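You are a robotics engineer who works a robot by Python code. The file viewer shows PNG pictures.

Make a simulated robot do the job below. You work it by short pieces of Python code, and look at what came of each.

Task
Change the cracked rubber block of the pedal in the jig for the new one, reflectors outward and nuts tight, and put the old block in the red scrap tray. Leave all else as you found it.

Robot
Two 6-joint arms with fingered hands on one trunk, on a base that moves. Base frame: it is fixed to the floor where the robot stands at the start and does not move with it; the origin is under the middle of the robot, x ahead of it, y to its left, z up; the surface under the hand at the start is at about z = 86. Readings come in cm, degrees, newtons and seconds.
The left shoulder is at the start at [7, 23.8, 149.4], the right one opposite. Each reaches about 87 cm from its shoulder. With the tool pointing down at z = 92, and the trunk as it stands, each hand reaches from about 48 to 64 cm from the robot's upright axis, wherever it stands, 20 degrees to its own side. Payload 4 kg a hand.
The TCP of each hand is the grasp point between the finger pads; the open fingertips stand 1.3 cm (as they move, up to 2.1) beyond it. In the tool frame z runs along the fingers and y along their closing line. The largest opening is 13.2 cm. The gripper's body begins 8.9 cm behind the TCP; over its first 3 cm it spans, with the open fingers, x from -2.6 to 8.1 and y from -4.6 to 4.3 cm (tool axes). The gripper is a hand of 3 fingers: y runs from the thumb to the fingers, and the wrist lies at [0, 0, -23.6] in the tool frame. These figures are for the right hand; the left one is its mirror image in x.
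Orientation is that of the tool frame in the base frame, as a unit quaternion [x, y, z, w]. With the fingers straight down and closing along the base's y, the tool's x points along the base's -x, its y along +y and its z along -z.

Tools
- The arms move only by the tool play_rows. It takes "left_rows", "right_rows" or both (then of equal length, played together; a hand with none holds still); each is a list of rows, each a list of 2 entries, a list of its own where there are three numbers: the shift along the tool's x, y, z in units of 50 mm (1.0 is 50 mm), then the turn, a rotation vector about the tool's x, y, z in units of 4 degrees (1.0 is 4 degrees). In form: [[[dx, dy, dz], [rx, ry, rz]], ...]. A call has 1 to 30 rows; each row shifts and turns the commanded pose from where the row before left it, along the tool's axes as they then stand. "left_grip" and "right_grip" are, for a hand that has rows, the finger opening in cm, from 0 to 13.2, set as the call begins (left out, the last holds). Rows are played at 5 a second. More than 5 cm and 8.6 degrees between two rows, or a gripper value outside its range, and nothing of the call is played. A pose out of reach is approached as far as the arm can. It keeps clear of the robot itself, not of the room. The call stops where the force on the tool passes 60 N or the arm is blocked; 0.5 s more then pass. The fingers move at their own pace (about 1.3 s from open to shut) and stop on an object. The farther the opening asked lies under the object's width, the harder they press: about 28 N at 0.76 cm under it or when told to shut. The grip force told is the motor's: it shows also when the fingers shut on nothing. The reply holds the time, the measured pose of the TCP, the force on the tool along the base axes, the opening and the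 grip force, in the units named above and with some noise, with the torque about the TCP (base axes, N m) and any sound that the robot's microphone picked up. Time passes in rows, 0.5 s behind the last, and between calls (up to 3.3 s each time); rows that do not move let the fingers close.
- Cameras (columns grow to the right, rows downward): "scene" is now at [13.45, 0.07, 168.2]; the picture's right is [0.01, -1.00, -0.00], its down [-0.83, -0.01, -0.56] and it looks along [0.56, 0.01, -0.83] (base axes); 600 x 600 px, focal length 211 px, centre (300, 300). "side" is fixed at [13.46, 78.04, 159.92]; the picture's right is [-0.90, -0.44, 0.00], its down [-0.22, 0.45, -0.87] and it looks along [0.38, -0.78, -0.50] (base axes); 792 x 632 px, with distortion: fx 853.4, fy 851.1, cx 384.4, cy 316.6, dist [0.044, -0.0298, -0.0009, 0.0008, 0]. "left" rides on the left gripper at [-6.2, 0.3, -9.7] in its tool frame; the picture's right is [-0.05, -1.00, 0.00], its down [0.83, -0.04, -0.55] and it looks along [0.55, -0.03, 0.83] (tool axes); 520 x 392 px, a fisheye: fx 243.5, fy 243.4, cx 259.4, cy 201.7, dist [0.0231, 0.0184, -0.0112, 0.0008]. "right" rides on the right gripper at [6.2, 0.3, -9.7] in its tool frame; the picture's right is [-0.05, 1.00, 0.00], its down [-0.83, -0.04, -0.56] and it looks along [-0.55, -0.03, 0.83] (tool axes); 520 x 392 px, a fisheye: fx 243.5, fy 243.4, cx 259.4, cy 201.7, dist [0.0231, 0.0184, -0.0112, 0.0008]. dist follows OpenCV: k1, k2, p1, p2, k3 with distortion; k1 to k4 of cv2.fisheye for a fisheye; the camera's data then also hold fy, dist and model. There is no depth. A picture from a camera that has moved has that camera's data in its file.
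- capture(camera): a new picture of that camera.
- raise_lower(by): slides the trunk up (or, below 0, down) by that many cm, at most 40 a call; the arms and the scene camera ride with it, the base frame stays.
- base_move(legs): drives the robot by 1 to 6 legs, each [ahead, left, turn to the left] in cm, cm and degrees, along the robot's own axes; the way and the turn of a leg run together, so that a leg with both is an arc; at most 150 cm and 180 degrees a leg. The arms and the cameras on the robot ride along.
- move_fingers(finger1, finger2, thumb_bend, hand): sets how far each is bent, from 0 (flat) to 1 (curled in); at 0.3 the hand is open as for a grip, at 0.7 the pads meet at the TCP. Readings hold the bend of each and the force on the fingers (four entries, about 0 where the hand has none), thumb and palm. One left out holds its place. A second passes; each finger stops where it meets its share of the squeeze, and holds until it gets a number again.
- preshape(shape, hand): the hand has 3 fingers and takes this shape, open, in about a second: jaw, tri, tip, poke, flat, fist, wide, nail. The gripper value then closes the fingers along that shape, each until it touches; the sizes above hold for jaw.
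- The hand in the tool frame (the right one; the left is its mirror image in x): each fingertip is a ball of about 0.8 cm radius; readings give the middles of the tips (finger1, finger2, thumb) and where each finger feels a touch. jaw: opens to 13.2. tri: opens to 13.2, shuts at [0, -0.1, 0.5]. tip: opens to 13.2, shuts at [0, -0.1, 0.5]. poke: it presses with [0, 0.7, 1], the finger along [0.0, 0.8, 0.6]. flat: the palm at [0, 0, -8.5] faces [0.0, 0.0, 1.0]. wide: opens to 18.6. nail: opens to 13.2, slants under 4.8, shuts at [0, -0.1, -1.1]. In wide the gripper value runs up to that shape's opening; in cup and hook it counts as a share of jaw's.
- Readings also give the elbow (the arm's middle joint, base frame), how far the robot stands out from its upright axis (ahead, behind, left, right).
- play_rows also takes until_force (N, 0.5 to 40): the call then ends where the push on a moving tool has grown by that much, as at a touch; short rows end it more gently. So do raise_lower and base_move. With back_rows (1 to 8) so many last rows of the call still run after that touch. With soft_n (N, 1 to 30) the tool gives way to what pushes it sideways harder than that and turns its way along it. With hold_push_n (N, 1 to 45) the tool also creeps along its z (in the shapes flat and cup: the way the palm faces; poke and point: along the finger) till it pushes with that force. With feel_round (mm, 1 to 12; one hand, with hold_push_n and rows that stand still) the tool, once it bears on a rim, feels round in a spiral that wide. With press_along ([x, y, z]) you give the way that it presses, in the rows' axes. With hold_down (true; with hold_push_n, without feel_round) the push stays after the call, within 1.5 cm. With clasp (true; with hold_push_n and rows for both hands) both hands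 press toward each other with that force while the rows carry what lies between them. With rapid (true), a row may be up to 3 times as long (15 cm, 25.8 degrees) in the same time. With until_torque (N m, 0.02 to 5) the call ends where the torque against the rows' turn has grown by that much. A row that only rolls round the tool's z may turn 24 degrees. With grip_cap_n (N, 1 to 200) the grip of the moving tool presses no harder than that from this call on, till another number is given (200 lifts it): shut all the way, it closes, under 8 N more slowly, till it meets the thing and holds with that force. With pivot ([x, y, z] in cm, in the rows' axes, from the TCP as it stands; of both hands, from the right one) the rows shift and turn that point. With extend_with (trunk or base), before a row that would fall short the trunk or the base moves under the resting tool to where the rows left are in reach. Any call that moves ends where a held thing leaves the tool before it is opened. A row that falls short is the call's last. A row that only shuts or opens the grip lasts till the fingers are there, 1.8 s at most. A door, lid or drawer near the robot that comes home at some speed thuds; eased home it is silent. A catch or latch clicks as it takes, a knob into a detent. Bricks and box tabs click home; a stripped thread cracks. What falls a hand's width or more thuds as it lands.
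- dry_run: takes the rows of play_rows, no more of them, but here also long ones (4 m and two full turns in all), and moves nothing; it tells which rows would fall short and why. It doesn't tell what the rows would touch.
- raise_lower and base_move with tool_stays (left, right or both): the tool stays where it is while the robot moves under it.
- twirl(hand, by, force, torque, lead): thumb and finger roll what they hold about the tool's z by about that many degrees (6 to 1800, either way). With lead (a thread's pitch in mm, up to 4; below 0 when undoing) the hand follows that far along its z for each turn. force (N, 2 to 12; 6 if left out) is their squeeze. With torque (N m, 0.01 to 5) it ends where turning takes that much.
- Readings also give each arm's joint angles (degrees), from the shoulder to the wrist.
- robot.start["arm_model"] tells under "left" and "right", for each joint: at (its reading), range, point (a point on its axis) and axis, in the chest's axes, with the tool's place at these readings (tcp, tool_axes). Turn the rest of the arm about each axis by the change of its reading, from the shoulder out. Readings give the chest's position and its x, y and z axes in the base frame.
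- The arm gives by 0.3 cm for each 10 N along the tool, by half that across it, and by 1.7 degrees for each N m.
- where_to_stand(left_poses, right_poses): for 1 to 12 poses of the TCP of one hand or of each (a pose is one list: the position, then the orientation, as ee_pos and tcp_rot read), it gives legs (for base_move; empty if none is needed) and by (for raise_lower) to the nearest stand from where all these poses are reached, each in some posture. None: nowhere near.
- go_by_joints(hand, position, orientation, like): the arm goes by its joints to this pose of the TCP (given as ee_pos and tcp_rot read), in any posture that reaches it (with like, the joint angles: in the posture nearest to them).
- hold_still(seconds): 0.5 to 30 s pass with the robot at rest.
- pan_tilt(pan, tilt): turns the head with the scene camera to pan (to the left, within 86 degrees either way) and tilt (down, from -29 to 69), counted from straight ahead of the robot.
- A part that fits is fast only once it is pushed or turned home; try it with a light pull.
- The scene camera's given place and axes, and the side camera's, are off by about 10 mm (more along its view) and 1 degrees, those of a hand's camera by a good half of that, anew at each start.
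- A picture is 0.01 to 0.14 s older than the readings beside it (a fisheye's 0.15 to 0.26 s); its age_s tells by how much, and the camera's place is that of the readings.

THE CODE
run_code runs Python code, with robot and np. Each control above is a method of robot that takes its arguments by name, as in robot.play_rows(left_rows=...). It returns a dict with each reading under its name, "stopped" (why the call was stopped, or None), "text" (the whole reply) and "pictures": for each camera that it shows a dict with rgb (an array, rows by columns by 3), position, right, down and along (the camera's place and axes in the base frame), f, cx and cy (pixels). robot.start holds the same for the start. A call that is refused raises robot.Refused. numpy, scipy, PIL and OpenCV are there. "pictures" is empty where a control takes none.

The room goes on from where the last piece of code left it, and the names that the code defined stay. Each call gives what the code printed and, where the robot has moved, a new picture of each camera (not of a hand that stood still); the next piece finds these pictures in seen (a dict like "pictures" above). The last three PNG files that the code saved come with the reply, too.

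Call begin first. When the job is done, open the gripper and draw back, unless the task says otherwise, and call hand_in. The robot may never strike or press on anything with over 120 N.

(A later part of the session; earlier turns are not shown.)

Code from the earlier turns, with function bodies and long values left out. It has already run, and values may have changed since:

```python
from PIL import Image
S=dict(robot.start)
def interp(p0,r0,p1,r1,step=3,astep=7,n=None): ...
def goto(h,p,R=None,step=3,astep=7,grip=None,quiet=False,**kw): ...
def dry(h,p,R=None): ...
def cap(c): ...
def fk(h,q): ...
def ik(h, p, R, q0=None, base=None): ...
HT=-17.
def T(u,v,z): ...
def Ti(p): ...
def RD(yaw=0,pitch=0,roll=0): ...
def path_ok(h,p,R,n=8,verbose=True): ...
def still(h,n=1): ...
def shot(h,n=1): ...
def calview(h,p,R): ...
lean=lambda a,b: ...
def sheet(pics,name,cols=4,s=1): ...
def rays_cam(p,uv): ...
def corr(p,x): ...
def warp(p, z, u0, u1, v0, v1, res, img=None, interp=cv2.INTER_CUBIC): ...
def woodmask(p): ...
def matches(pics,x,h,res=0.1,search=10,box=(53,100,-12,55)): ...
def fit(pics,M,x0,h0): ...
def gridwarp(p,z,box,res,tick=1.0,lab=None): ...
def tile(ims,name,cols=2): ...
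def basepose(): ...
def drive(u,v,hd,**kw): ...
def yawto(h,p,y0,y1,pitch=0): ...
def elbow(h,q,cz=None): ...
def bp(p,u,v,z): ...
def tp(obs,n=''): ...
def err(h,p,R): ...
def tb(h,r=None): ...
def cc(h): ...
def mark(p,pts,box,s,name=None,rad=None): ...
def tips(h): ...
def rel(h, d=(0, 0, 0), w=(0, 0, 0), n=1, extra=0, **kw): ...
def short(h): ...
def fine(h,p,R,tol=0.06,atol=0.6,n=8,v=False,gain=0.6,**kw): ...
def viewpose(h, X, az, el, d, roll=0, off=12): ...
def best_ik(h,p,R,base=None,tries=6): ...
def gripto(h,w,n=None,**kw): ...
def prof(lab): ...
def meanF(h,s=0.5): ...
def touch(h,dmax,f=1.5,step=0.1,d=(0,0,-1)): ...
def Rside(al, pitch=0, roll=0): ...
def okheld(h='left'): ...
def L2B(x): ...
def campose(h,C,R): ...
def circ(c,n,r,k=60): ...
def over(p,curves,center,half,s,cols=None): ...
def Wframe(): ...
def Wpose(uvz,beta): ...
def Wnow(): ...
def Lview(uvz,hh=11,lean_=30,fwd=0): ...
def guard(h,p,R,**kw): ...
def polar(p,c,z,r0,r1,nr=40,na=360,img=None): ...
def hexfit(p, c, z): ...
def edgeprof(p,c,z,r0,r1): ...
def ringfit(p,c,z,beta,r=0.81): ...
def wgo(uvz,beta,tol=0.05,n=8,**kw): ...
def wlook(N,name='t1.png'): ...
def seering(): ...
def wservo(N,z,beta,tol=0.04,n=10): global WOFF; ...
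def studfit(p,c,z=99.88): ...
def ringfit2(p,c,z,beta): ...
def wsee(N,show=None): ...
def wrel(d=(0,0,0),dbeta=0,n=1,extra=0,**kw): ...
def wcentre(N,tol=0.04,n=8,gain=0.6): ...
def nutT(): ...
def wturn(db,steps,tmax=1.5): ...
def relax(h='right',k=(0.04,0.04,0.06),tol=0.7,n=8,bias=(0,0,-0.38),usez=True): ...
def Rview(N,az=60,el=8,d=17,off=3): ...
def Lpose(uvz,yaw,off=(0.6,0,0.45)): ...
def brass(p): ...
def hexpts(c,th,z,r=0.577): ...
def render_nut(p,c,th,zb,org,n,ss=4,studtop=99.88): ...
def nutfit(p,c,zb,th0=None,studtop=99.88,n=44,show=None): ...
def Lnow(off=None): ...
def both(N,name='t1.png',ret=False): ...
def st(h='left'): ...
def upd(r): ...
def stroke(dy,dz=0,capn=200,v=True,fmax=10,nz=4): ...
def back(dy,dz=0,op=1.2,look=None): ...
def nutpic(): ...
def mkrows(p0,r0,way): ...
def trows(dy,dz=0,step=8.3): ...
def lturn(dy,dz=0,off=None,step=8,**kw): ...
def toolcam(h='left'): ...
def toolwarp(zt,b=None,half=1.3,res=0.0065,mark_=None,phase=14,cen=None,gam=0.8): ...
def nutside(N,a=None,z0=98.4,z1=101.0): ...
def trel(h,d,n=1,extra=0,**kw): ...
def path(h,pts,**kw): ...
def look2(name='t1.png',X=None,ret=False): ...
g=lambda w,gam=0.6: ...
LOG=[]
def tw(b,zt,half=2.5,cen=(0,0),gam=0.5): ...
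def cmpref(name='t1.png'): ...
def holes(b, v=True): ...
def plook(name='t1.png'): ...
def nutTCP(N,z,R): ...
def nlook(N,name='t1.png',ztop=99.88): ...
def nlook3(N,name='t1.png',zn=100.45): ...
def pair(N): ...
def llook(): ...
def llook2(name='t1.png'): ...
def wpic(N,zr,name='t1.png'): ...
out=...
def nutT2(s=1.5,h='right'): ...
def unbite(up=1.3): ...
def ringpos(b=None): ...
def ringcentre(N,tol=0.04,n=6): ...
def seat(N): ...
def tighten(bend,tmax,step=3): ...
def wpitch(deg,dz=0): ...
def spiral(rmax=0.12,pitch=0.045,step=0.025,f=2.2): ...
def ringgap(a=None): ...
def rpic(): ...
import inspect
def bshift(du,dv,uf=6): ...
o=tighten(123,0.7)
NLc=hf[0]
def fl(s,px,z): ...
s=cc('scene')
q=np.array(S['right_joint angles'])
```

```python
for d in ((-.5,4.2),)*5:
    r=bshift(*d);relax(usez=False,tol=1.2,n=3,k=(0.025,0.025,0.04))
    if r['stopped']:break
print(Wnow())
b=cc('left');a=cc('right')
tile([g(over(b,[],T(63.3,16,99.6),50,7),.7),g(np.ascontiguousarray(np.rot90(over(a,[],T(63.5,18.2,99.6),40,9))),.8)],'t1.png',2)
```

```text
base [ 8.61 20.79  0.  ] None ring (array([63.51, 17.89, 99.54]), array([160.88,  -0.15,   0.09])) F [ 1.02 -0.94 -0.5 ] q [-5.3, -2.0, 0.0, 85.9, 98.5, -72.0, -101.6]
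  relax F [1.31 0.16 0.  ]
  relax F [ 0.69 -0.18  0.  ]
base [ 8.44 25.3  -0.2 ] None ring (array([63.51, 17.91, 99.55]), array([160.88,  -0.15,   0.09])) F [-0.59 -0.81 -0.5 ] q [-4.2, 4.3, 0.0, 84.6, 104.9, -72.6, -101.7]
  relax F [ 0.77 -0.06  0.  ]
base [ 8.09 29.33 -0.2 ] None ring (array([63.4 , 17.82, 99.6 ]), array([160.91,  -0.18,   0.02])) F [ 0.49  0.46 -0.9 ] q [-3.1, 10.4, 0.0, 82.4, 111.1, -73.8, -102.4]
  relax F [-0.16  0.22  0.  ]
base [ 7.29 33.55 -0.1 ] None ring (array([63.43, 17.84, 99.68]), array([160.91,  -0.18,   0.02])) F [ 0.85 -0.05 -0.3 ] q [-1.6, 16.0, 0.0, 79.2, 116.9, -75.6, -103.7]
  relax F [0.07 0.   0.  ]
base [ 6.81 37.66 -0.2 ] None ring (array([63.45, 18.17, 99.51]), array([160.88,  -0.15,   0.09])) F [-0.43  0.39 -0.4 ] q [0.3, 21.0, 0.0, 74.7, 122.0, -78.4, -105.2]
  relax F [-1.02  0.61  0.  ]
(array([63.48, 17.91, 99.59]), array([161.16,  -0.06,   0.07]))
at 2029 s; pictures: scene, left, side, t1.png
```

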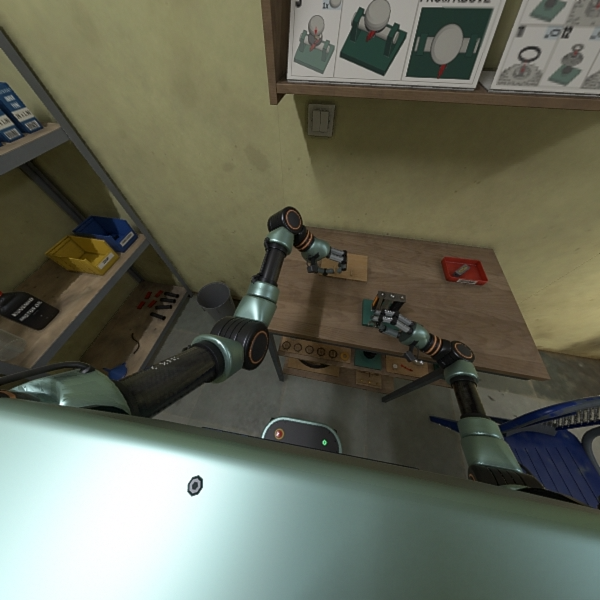

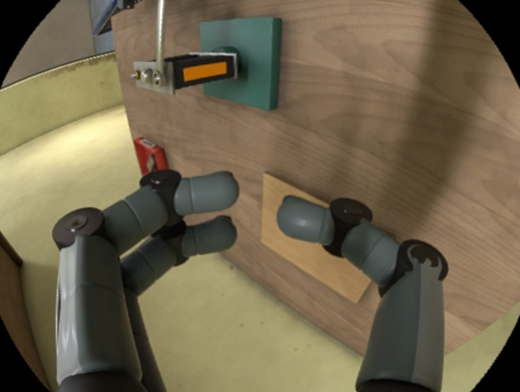

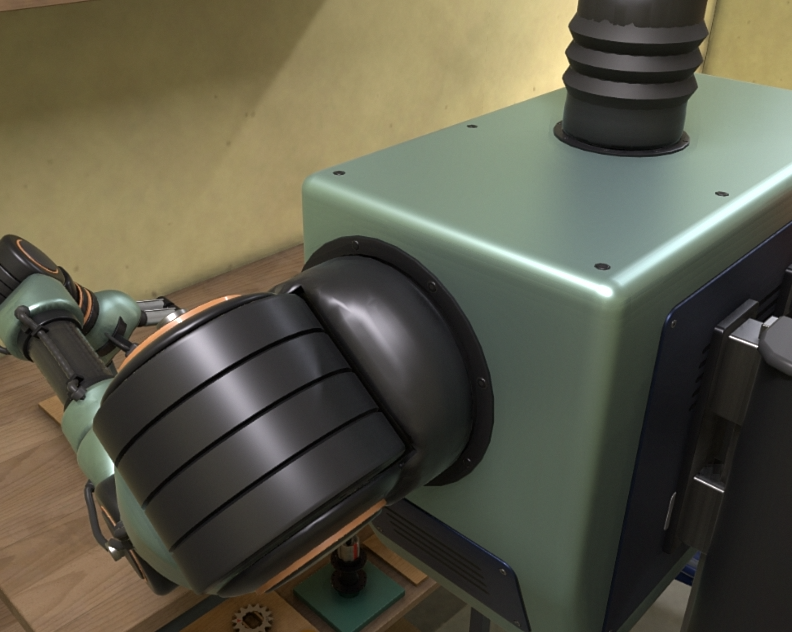

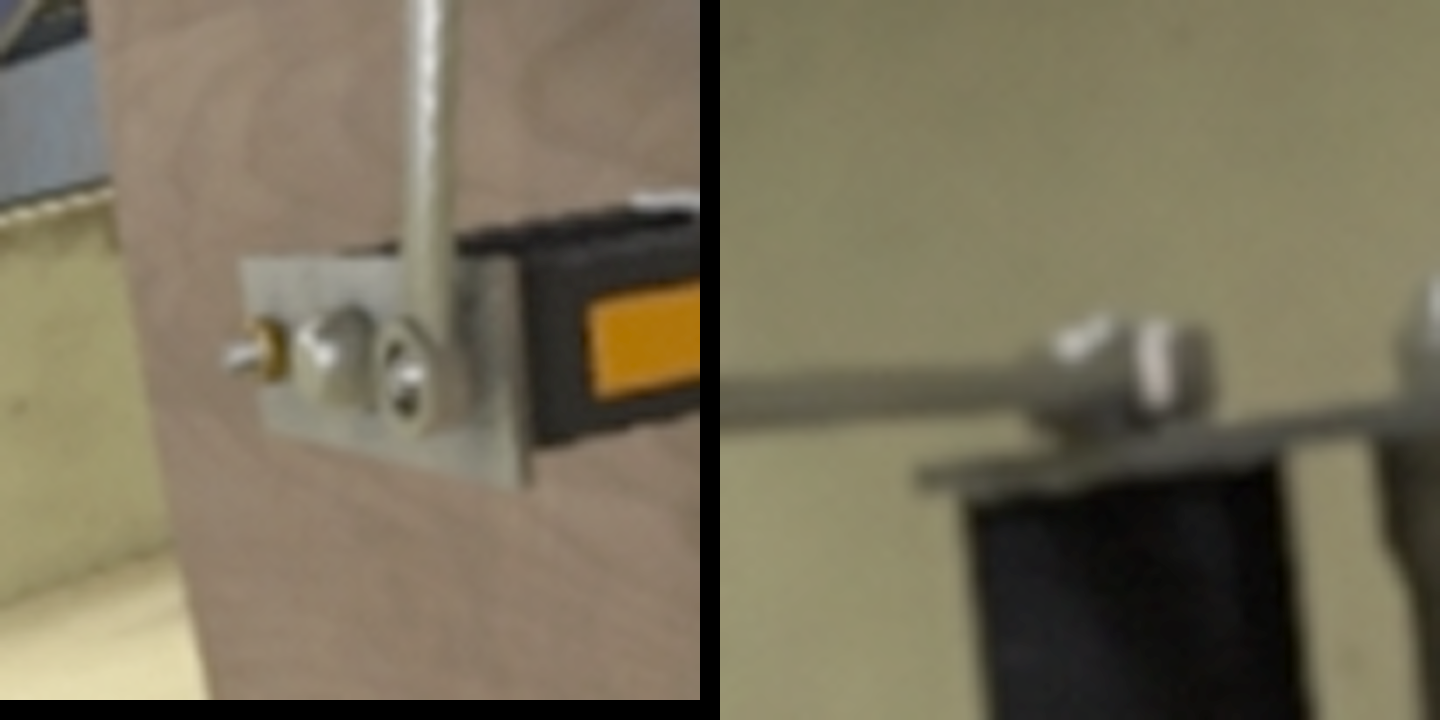

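```python
wrel((0,0,-0.1),until_force=2)
oL=tighten(111,0.6);print(S['right_joint angles'])
b=cc('left');a=cc('right')
tile([g(over(b,[],T(63.3,16,99.6),50,7),.7),g(np.ascontiguousarray(np.rot90(over(a,[],T(63.5,18.2,99.6),40,9))),.8)],'t1.png',2)
```

```text
beta 158.3 T -0.007 F [-3.95  1.56  0.07] Tq [-0.    0.01  0.01] z 99.53 []
  beta 154.9 T 0.087 F [-2.32  0.41 -0.2 ] Tq [0.01 0.   0.04] z 99.47 []
  beta 152.2 T 0.163 F [ 0.66 -2.02 -0.28] Tq [0.   0.   0.02] z 99.5 []
  beta 149.0 T 0.18 F [-0.54 -1.67  0.37] Tq [-0.01  0.01  0.02] z 99.54 []
  beta 146.2 T 0.13 F [-0.69 -1.35  0.3 ] Tq [-0.02  0.01 -0.01] z 99.48 []
  beta 142.9 T 0.211 F [-0.85 -1.52  0.03] Tq [-0.03 -0.01  0.05] z 99.43 []
  beta 139.9 T 0.176 F [-0.23 -1.4  -0.56] Tq [-0.01  0.05  0.06] z 99.43 []
  beta 136.9 T 0.183 F [-0.6  -1.66 -0.09] Tq [-0.06  0.01  0.03] z 99.42 []
  beta 133.9 T 0.147 F [-0.95 -1.14 -0.51] Tq [-0.01 -0.02  0.01] z 99.47 []
  beta 130.9 T 0.142 F [-1.59 -0.23 -0.06] Tq [-0.03  0.03  0.02] z 99.46 []
  beta 127.7 T 0.211 F [-2.77  0.91 -0.28] Tq [-0.01  0.03  0.07] z 99.53 []
  beta 124.9 T 0.236 F [-0.46 -2.71  0.84] Tq [-0.01 -0.    0.05] z 99.42 []
  beta 121.9 T 0.155 F [-2.04  0.19 -0.09] Tq [-0.04  0.03  0.01] z 99.41 []
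  beta 118.9 T 0.214 F [-2.52  0.52 -0.6 ] Tq [-0.02  0.03  0.04] z 99.5 []
  beta 116.0 T 0.218 F [-1.71 -0.88 -0.16] Tq [-0.04  0.03  0.04] z 99.39 []
  beta 112.7 T 0.167 F [-1.22 -1.14 -0.06] Tq [-0.04 -0.02  0.02] z 99.43 []
  beta 110.9 T 0.177 F [-1.76 -0.48 -0.5 ] Tq [0.03 0.03 0.01] z 99.53 []
[-17.7, -8.0, 0.0, 96.5, 121.1, -27.8, -129.1]
at 2056 s; pictures: scene, right, side, t1.png
```

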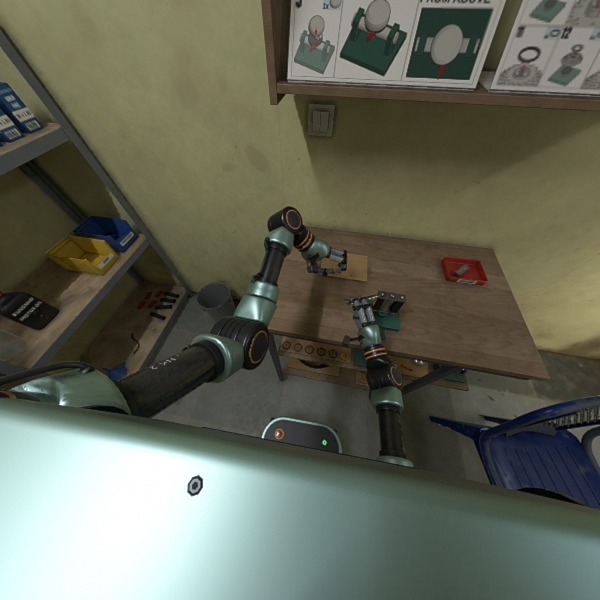

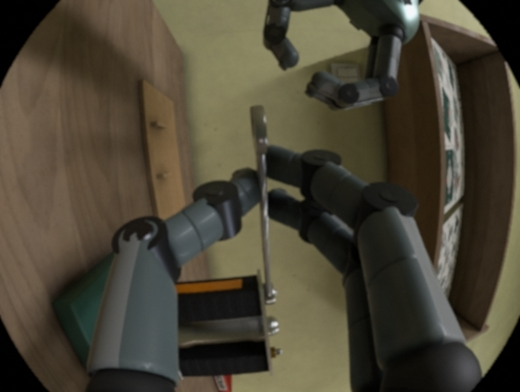

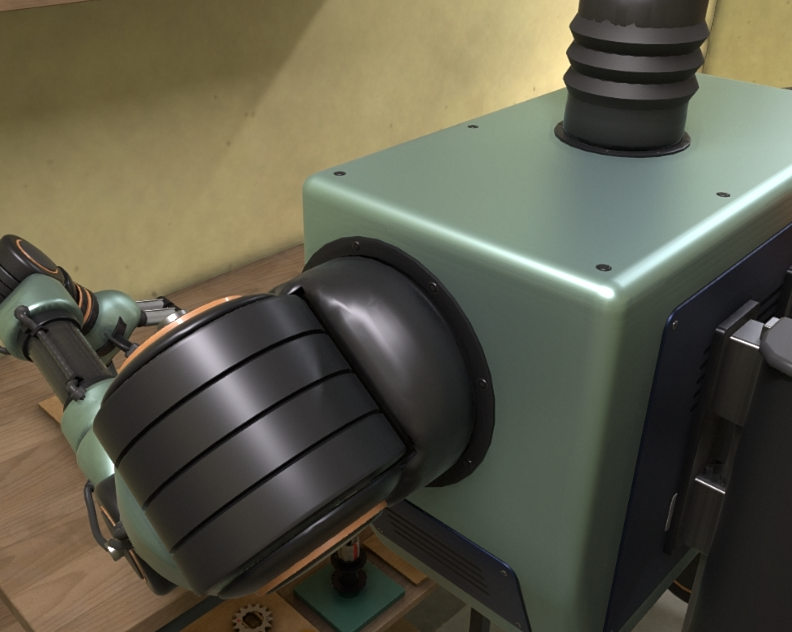

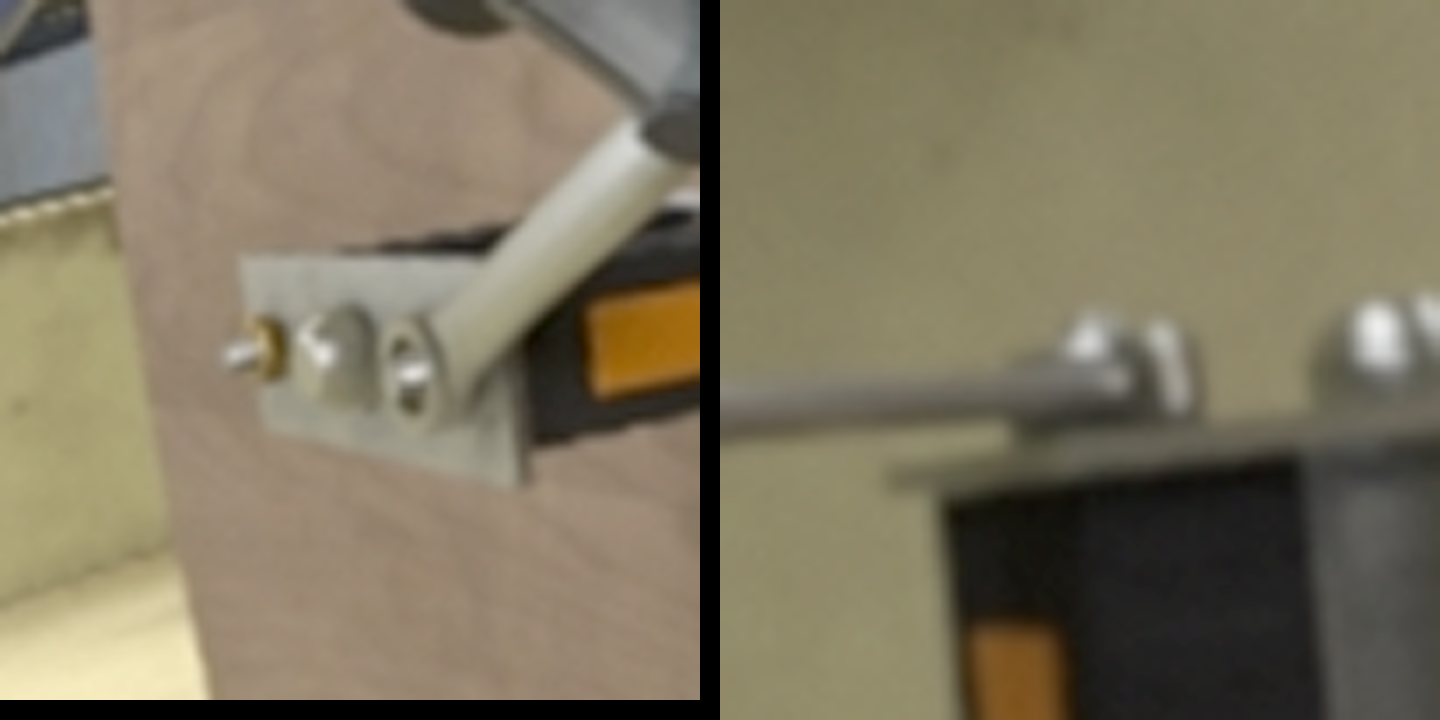

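```python
print('fwd',nutT2())
for i in range(7):
    r=wrel(dbeta=3.5,n=2);t,F=nutT2(1.0);be=Wnow()[1][0];print(round(be,1),t,F,Wnow()[0][2].round(2))
    rad=np.array([np.cos(np.radians(be)),np.sin(np.radians(be))]);fr=F[:2]@rad
    if abs(fr)>1.5:wrel((*(rad*np.clip(fr*0.03,-.1,.1)),0))
pv=[k for k,v in globals().items() if isinstance(v,dict) and 'rgb' in v]
for k in pv:print(k,Ti(globals()[k]['position']),globals()[k]['rgb'].shape)
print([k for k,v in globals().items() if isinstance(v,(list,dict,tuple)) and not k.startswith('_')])
```

```text
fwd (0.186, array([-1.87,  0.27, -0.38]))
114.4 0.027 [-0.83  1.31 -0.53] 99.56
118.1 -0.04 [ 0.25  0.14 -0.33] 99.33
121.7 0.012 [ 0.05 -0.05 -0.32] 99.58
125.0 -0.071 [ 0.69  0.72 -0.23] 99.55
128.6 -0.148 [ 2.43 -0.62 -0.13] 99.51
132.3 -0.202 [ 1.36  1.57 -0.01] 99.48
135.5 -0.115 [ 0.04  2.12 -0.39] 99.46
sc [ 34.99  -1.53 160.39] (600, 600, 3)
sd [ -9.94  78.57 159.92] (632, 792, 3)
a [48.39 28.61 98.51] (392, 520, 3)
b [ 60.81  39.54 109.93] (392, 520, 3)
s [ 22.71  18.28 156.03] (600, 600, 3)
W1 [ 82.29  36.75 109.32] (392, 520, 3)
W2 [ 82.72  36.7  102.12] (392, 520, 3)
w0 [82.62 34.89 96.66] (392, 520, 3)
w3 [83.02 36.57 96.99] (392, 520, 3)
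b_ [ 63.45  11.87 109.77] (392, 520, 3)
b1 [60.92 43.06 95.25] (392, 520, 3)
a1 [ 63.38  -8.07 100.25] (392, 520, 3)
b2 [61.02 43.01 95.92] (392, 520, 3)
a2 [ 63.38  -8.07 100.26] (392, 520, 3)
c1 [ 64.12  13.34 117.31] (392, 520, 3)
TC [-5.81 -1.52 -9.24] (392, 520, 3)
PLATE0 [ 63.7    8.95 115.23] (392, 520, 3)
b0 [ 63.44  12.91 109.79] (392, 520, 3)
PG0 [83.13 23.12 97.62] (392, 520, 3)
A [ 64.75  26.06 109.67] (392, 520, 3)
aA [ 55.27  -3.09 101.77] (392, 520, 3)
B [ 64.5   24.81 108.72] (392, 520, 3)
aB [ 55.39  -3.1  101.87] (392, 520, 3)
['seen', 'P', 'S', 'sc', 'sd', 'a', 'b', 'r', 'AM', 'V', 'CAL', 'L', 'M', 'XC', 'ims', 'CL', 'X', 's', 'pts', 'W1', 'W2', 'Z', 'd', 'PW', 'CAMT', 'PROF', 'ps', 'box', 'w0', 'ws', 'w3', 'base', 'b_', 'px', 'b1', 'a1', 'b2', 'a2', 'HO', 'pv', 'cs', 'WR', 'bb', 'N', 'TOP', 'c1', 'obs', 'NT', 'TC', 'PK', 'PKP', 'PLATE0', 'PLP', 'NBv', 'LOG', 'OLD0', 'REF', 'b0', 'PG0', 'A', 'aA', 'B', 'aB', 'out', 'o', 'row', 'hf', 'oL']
at 2078 s; pictures: scene, right, side
```

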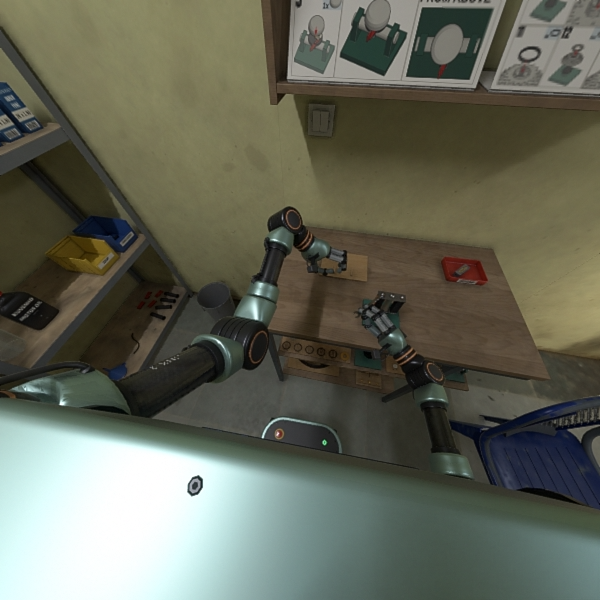

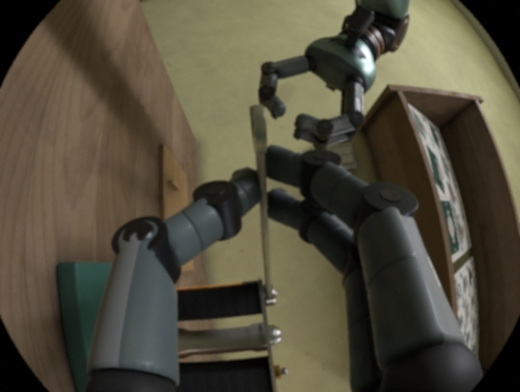

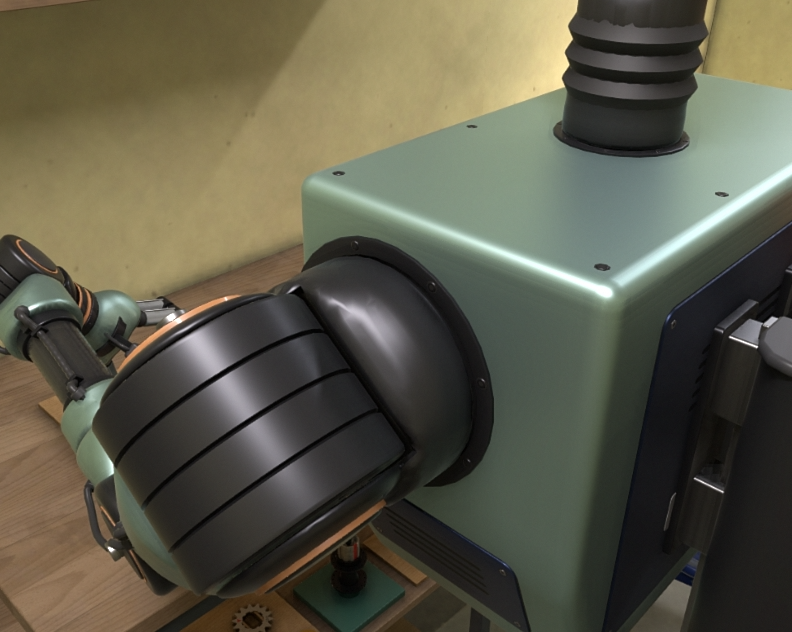

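```python
o2=tighten(111,0.6,step=4)
print(nutT2())
print(type(LOG),len(LOG));print(str(LOG)[:1500]);print(str(out)[:800]);print(o)
```

```text
beta 131.7 T -0.009 F [-0.42  0.42 -0.27] Tq [ 0.04  0.01 -0.01] z 99.53 []
  beta 127.7 T -0.04 F [-0.94  1.45 -0.34] Tq [-0.02 -0.02 -0.02] z 99.53 []
  beta 123.6 T 0.026 F [-0.07 -0.02 -0.65] Tq [-0.03  0.02  0.02] z 99.54 []
  beta 119.5 T 0.173 F [-1.   -0.9  -0.26] Tq [0.01 0.03 0.05] z 99.51 []
  beta 115.7 T 0.245 F [-2.2  -0.13 -0.44] Tq [-0.05  0.04  0.06] z 99.53 []
  beta 111.7 T 0.19 F [-2.37  0.55 -0.18] Tq [0.03 0.04 0.01] z 99.47 []
  beta 110.8 T 0.243 F [-2.68  0.93 -0.41] Tq [0.02 0.01 0.05] z 99.54 []
(0.22, array([-1.86, -0.85,  0.04]))
<class 'list'> 4
[(array([ 63.59,  12.1 ,  97.73, -91.71,  -0.09,   0.07]), array([-0.1 , -0.03, -0.44])), (array([ 63.59,  12.08,  99.58, -91.71,  -0.09,   0.07]), array([-0.06, -0.01, -0.65])), (array([ 63.57,  11.93, 101.64, -91.71,  -0.09,   0.07]), array([ 0.13, -0.03, -0.6 ])), (array([ 63.55,  11.93, 103.67, -91.71,  -0.09,   0.07]), array([-0.25,  0.26, -0.31]))]
['160:(-9,77,-69)', '170:(-5,70,-79)', '195:(0,30,-105)', '200:(0,10,-109)X', '205:(0,10,-111)X']
[(np.float64(151.78038059695083), 0.211), (np.float64(148.512160051281), 0.406), (np.float64(145.45172463664585), 0.305), (np.float64(142.74056639097924), 0.264), (np.float64(139.44653207260046), 0.307), (np.float64(136.6087743860294), 0.332), (np.float64(133.47787606027816), 0.331), (np.float64(130.4638746913788), 0.226), (np.float64(127.42818923017384), 0.34), (np.float64(124.362700177338), 0.345), (np.float64(123.12337355097095), 0.328)]
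at 2091 s; pictures: scene, right, side
```

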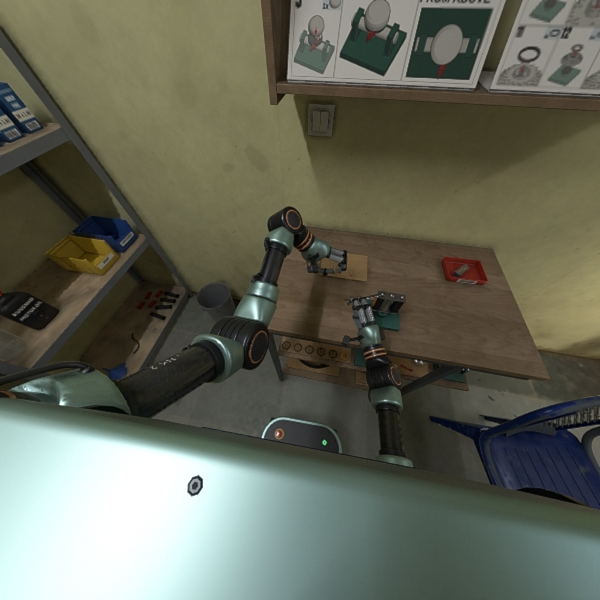

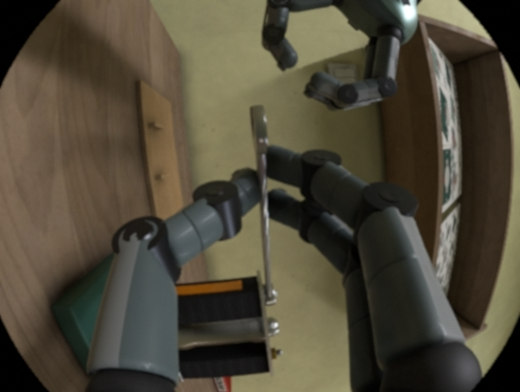

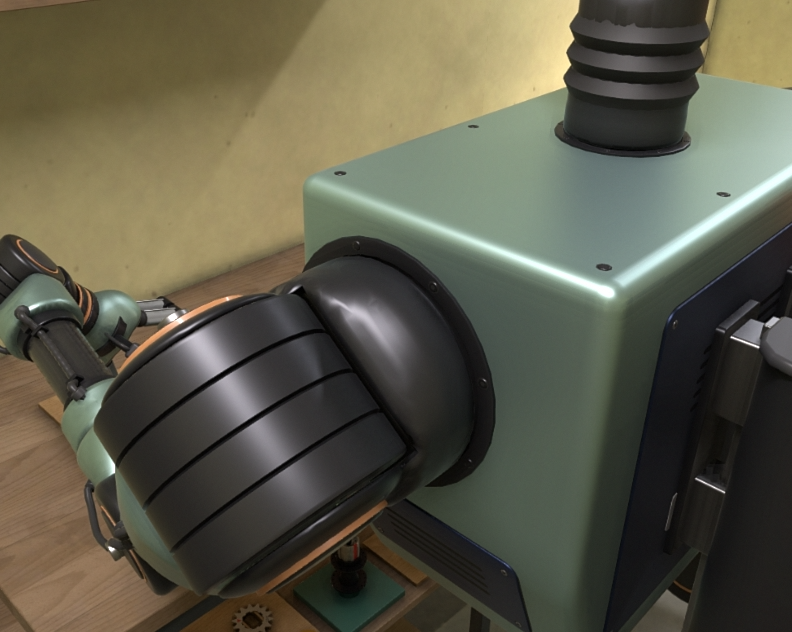

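```python
ok=unbite(2.0);print(ok,Wnow())
if ok:
    p,R=Wpose((61.0,18.0,101.8),160)
    r=guard('right',p,R,step=1.5,astep=5,until_force=4)
    r=bshift(9.5-basepose()[0],16.6-basepose()[1])
    upd(robot.hold_still(seconds=.8));b=cc('left');print(Ti(b['position']))
    hf=hexfit(b,(63.5,18.2),99.48);print(hf);NLc=hf[0]
    w=g(gridwarp(b,99.48,(62,64.7,10.5,19.7),0.007,0.5),.6);tile([w],'t1.png',1)
```

```text
relax F [ 0.81 -1.36  0.  ]
  relax F [0.04 1.02 0.  ]
  relax F [ 0.34 -0.43  0.  ]
  lifted -0.0 [ 0.13 -0.01 -0.12] [ 0.01 -0.04  0.01]
True (array([ 63.39,  18.02, 101.54]), array([115.43,   0.2 ,  -0.22]))
right t 2103.4 uvz [ 51.98  20.82 101.72] ypr [-20.55  -1.04  97.35] F [-0.37  0.2  -0.2 ] T [-0.01  0.02 -0.03] w 0.08 g 27.4 ff [13.3, 12.4, 0.0, 0.0, 26.0, 0.1]
  >> right_touch: [[1.15, 0.05, 0.37], [-1.25, 0.08, 0.37], [-0.03, -0.29, 0.36]]
base [ 9.2 19.2 -0.2] None ring (array([ 60.85,  18.19, 101.63]), array([159.86,  -0.32,  -0.21])) F [ 0.32  0.31 -0.5 ] q [-11.9, -6.3, 0.0, 95.5, 93.7, -71.2, -98.5]
[ 63.23  21.1  109.87]
(array([63.55, 18.21]), np.float64(0.4), np.float64(0.025), np.float64(0.571))
at 2109 s; pictures: scene, right, left, side, t1.png
```

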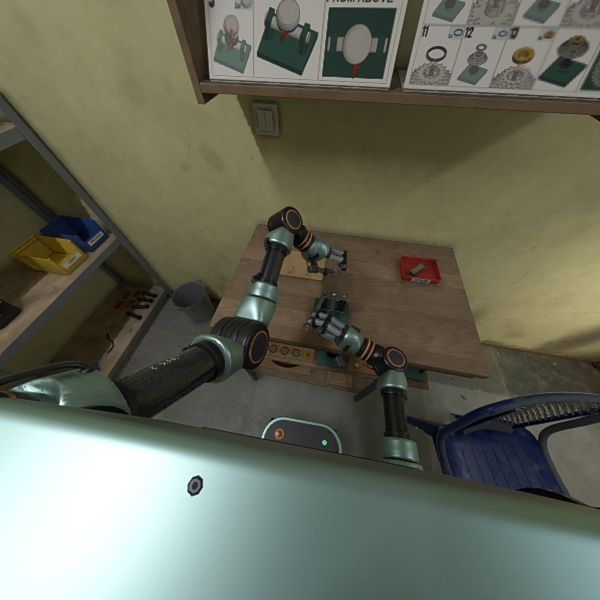

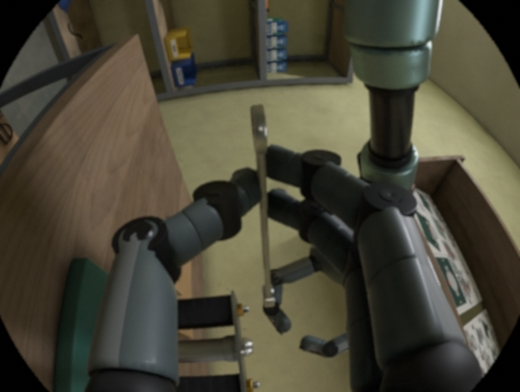

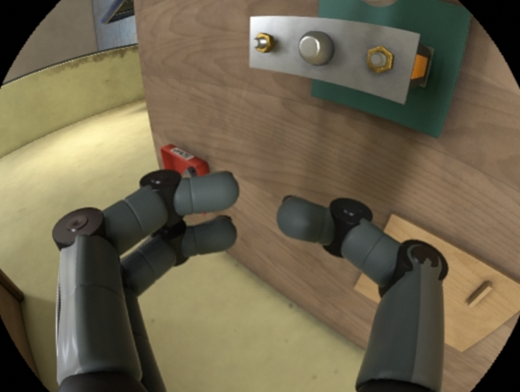

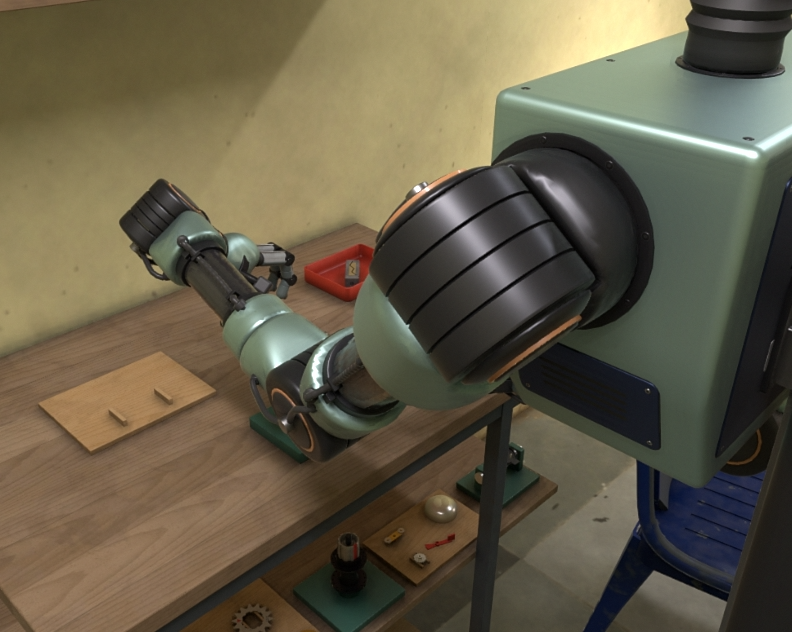

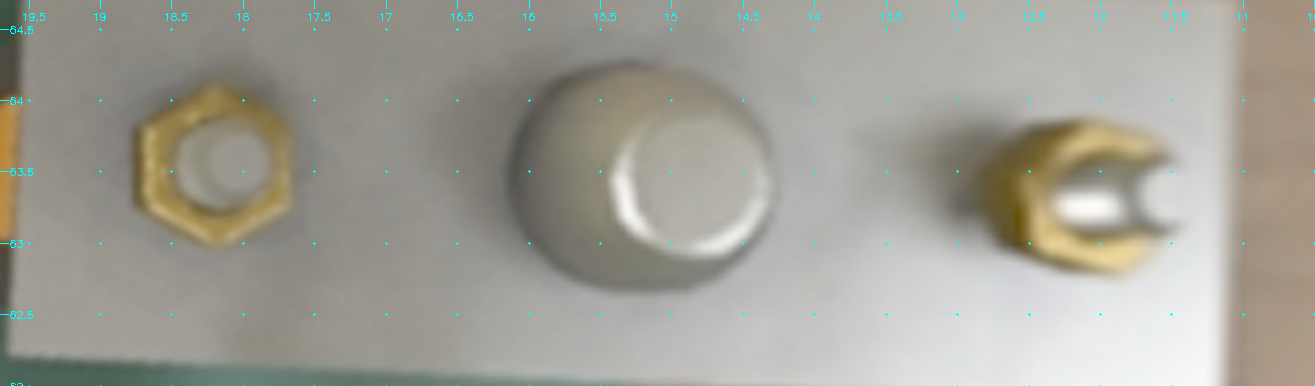

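```python
print(r['text'][-300:])
p,R=Wpose((61.0,18.0,101.6),179)
r=guard('right',p,R,step=1.5,astep=5,until_force=4)
r=bshift(9.5-basepose()[0],16.6-basepose()[1])
upd(robot.hold_still(seconds=.8));b=cc('left');print(Ti(b['position']))
hf=hexfit(b,(63.5,18.2),99.48);print(hf);NLc=hf[0]
wgo((NLc[0]-0.08,NLc[1]+0.05,101.0),179.5,tol=0.12,n=3,until_force=3)
print(ringcentre(NLc,0.06))
b,a=wpic(NLc,101.2)
```

```text
trunk travel left (down, up): [-81.7, 12.3]
robot x, y, heading: [14.41, 15.67, -17.2]
stands out: [64.3, 27.0, 30.5, 29.8]
chest position: [14.83, 15.77, 137.22]
chest axes: [[0.9556, -0.2948, -0.0024], [0.2948, 0.9556, -0.0001], [0.0023, -0.0006, 1.0]]
head pan, tilt: [9.9, 54.9]
cut short: leg 1
right t 2111.1 uvz [ 51.74  17.68 101.63] ypr [-1.63 -0.72 96.87] F [-0.08  0.6  -0.1 ] T [-0.   -0.03  0.  ] w 0.08 g 28.0 ff [13.2, 12.2, 0.1, 0.1, 25.8, 0.0]
  >> right_touch: [[1.08, 0.05, 0.43], [-1.21, 0.12, 0.32], [0.04, -0.33, 0.26]]
base [ 9.13 16.66 -0.1 ] None ring (array([ 60.94,  17.86, 101.76]), array([178.79,  -0.04,   0.13])) F [0.74 0.33 0.1 ] q [0.7, -1.9, 0.0, 83.6, 95.1, -88.9, -95.3]
[ 63.38  18.49 109.94]
(array([63.49, 18.28]), np.float64(-0.0), np.float64(0.014), np.float64(0.622))
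ring [ 63.46  18.35 100.91] [179.37  -0.1    0.06] tries 1
  ring [63.4  18.47] 101.29 0.005 d [ 0.09 -0.19]
  ring [63.17 18.04] 102.02 0.035 d [0.32 0.24]
False
ring [ 63.53  17.88 100.96] [179.37  -0.1    0.06] F [-0.21  0.32 -0.43] T [-0.03  0.02 -0.02] cam [ 63.38  18.48 109.94]
at 2117 s; pictures: scene, right, left, side, t1.png
```

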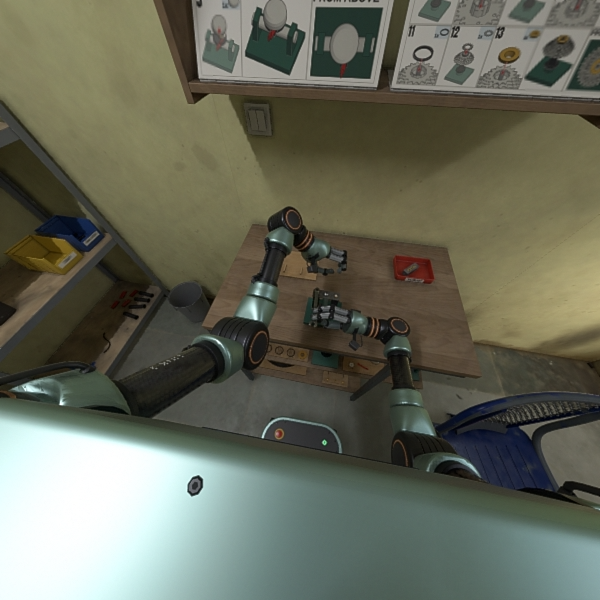

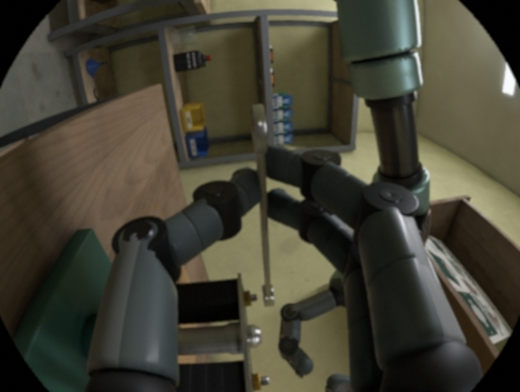

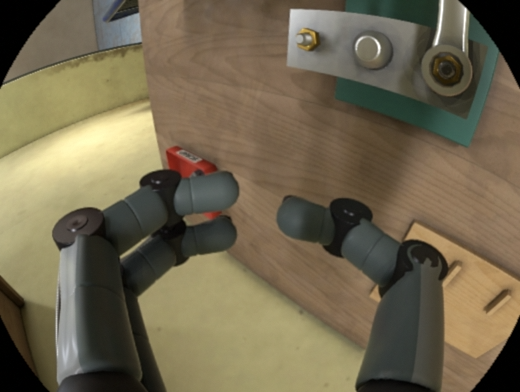

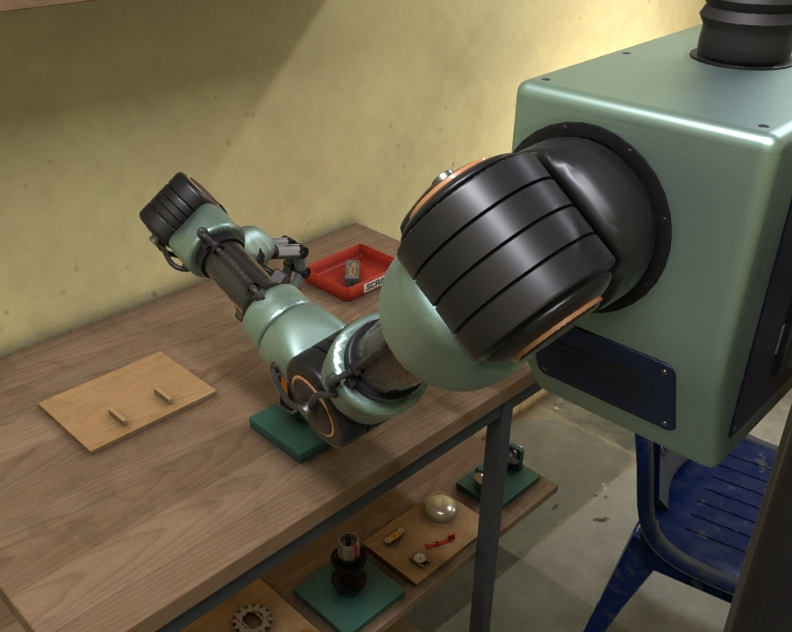

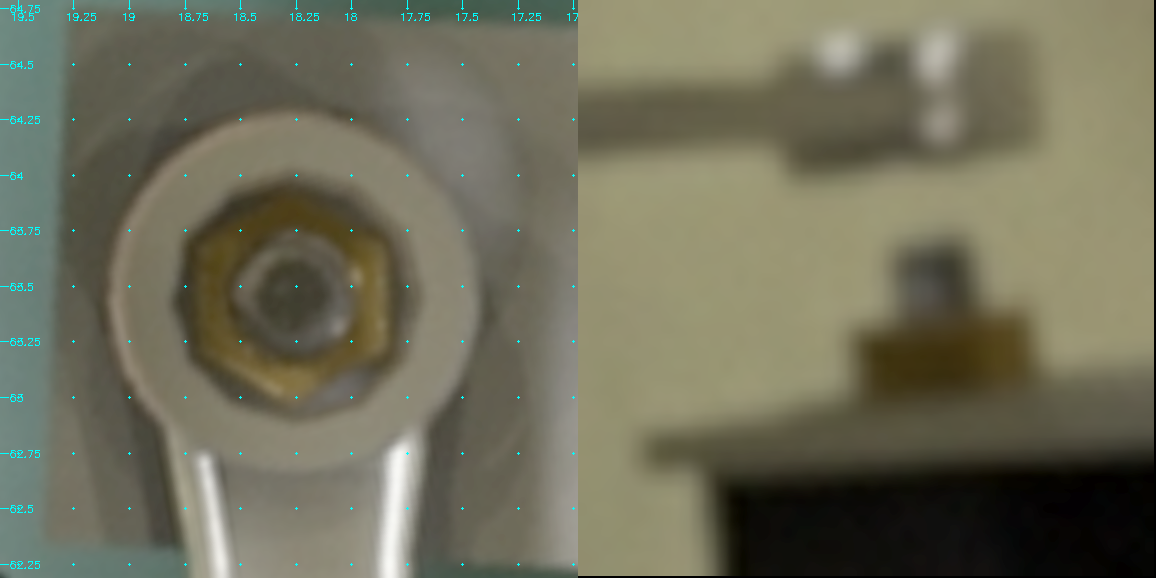

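```python
NINIT=NLc
def ringpos(b=None):
    if b is None:upd(robot.hold_still(seconds=.5));b=cc('left')
    c,e=Wnow();z=max(c[2]+0.35,99.8)
    f=ringfit2(b,np.array(NINIT[:2]),z,e[0])
    cam=Ti(b['position']);k=0.82/f[1]
    cen=cam[:2]+(f[0]-cam[:2])*k;zt=cam[2]-(cam[2]-z)*k
    return cen,zt,f[2]
print(ringcentre(NLc,0.05))
for i in range(3):
    r=wrel((0,0,-0.31),until_force=2)
    if r['stopped']:break
ok=ringcentre(NLc,0.03);print(ok)
if ok:
  for i in range(5):
    r=wrel((0,0,-0.12),until_force=2);F=meanF('right',.6);c=Wnow()[0];print(c,F)
    if r['stopped'] or F[2]>0.6 or c[2]<99.52:break
print(ringpos())
b,a=wpic(NLc,99.9)
```

```text
ring [63.44 18.27] 101.26 0.006 d [0.04 0.01]
True
  ring [63.45 18.24] 100.4 0.002 d [0.03 0.04]
  ring [63.49 18.34] 100.41 0.002 d [ 0.   -0.06]
  ring [63.48 18.34] 100.42 0.001 d [ 0.   -0.06]
  ring [63.41 18.24] 100.4 0.001 d [0.07 0.04]
  ring [63.42 18.24] 100.4 0.001 d [0.07 0.04]
  ring [63.51 18.3 ] 100.41 0.002 d [-0.02 -0.02]
True
[63.53 17.88 99.95] [ 0.02 -0.07 -0.27]
[63.53 17.87 99.78] [0.08 0.09 0.33]
[63.56 17.92 99.8 ] [-0.22  0.24 -0.16]
[63.44 18.01 99.64] [ 0.25 -0.06 -0.37]
[63.55 17.95 99.54] [ 0.04 -0.44 -0.27]
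(array([63.44, 18.26]), np.float64(99.98777283353674), 0.006)
ring [63.55 17.95 99.54] [179.36   0.06   0.03] F [ 0.57 -0.41 -0.26] T [ 0.01 -0.02 -0.01] cam [ 63.38  18.48 109.94]
at 2132 s; pictures: scene, right, side, t1.png
```

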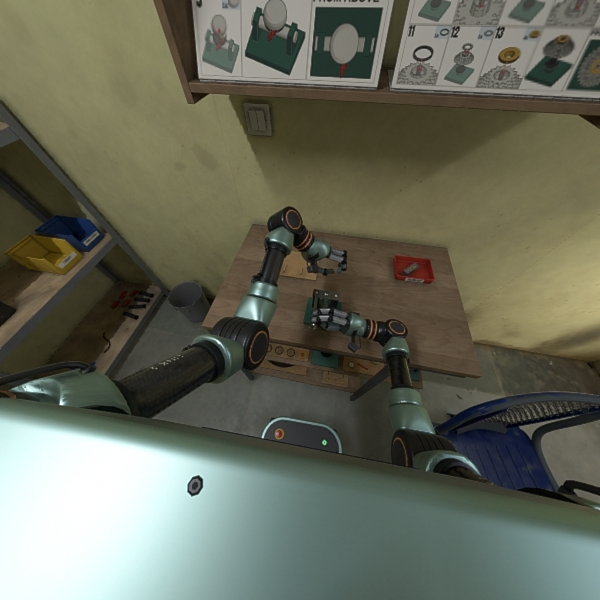

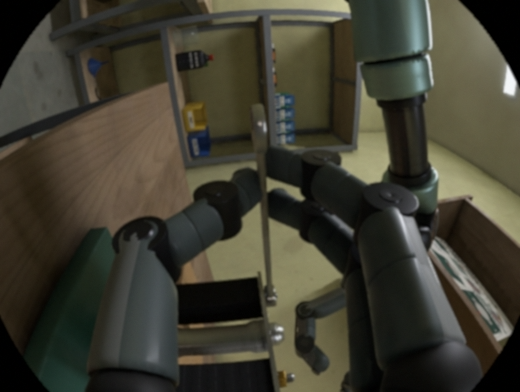

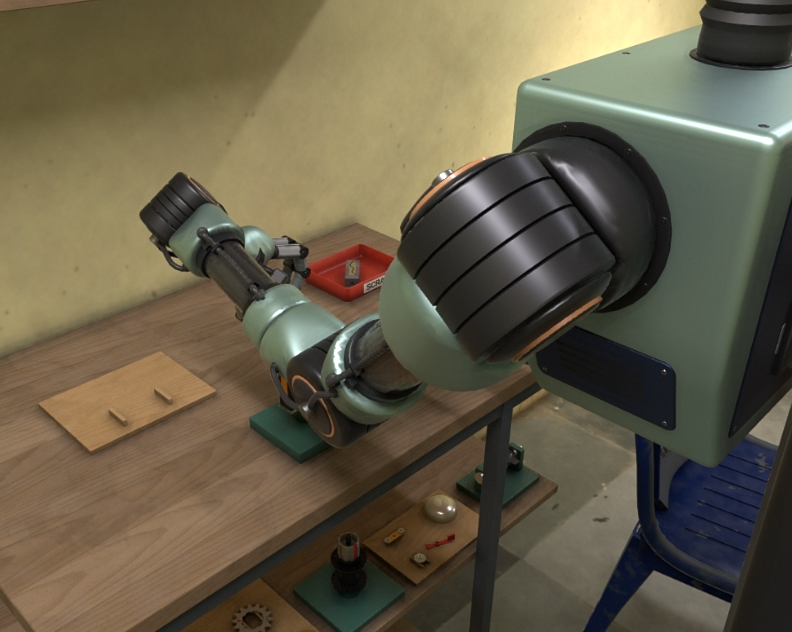

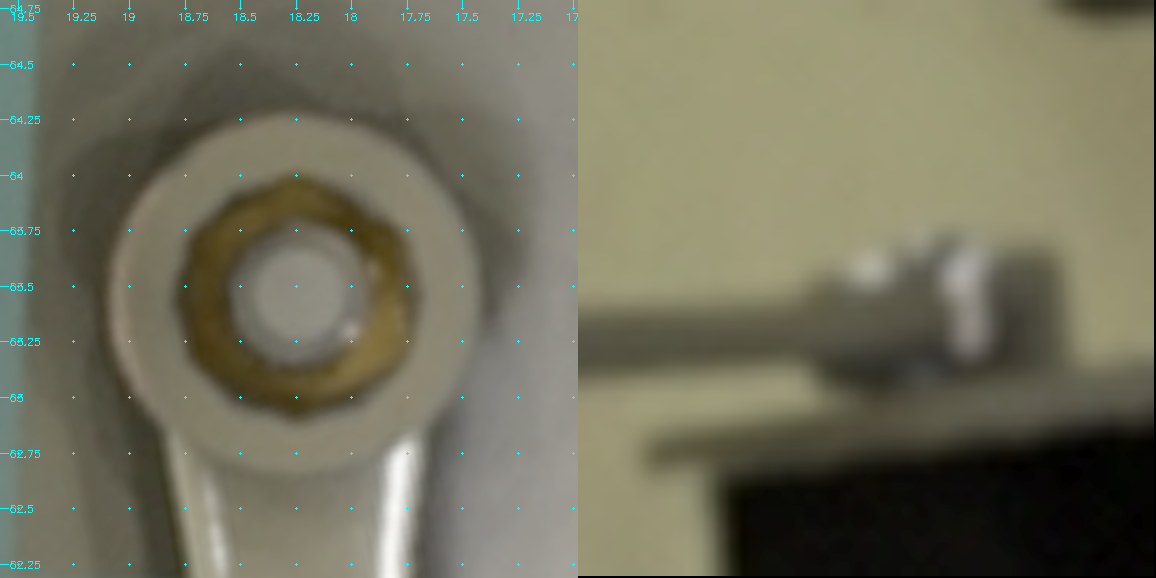

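```python
wrel((0,0,-0.07),until_force=2)
o3=tighten(163.5,0.55,step=4)
wrel(dbeta=4.5,n=2);relax(usez=False,tol=1.0,n=3,k=(0.025,0.025,0.04))
for d in ((-.5,4.3),)*5:
    r=bshift(*d);relax(usez=False,tol=1.2,n=3,k=(0.025,0.025,0.04))
    if r['stopped']:break
print(Wnow())
b=cc('left');a=cc('right')
tile([g(over(b,[],T(63.3,16,99.6),50,7),.7),g(np.ascontiguousarray(np.rot90(over(a,[],T(63.5,18.2,99.6),40,9))),.8)],'t1.png',2)
```

```text
beta 175.7 T -0.01 F [-3.42 -0.22 -0.4 ] Tq [-0.01 -0.   -0.04] z 99.44 []
  beta 171.3 T 0.124 F [ 1.02 -1.67  0.1 ] Tq [-0.01 -0.01 -0.02] z 99.45 []
  beta 167.6 T 0.179 F [-0.06 -2.06  0.85] Tq [-0.    0.01 -0.01] z 99.5 []
  beta 163.7 T 0.228 F [-1.16 -2.7   0.71] Tq [-0.04  0.04 -0.04] z 99.34 []
  relax F [-0.53  0.15  0.  ]
base [ 8.58 20.8   0.1 ] None ring (array([63.57, 17.93, 99.45]), array([167.65,   0.02,  -0.21])) F [-0.51 -0.05 -0.9 ] q [-0.6, 0.7, 0.0, 80.4, 100.3, -79.1, -101.4]
  relax F [-0.23 -0.17  0.  ]
base [ 8.23 25.05  0.  ] None ring (array([63.57, 17.96, 99.48]), array([167.72,   0.1 ,  -0.23])) F [ 1.17 -0.06  0.2 ] q [0.5, 6.7, 0.0, 78.7, 106.2, -80.4, -101.8]
  relax F [ 0.12 -0.15  0.  ]
base [ 7.53 29.58  0.1 ] None ring (array([63.41, 17.7 , 99.39]), array([167.72,   0.1 ,  -0.23])) F [-2.13  0.81 -0.3 ] q [1.8, 12.3, 0.0, 75.9, 111.7, -82.2, -102.7]
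  relax F [-1.69 -0.01  0.  ]
  relax F [-0.5   0.15  0.  ]
base [ 7.46 33.94 -0.1 ] None ring (array([63.48, 17.91, 99.44]), array([167.73,  -0.05,  -0.19])) F [ 1.69 -0.74  0.2 ] q [3.5, 17.5, 0.0, 72.0, 116.8, -84.8, -104.1]
  relax F [0.61 0.33 0.  ]
base [ 6.66 38.13  0.  ] None ring (array([63.43, 17.65, 99.37]), array([167.83,   0.01,  -0.29])) F [ 0.39  0.43 -0.9 ] q [6.1, 21.9, 0.0, 66.1, 120.7, -88.7, -105.9]
  relax F [0.1  0.65 0.  ]
(array([63.43, 17.69, 99.38]), array([167.83,   0.01,  -0.29]))
at 2153 s; pictures: scene, right, left, side, t1.png
```

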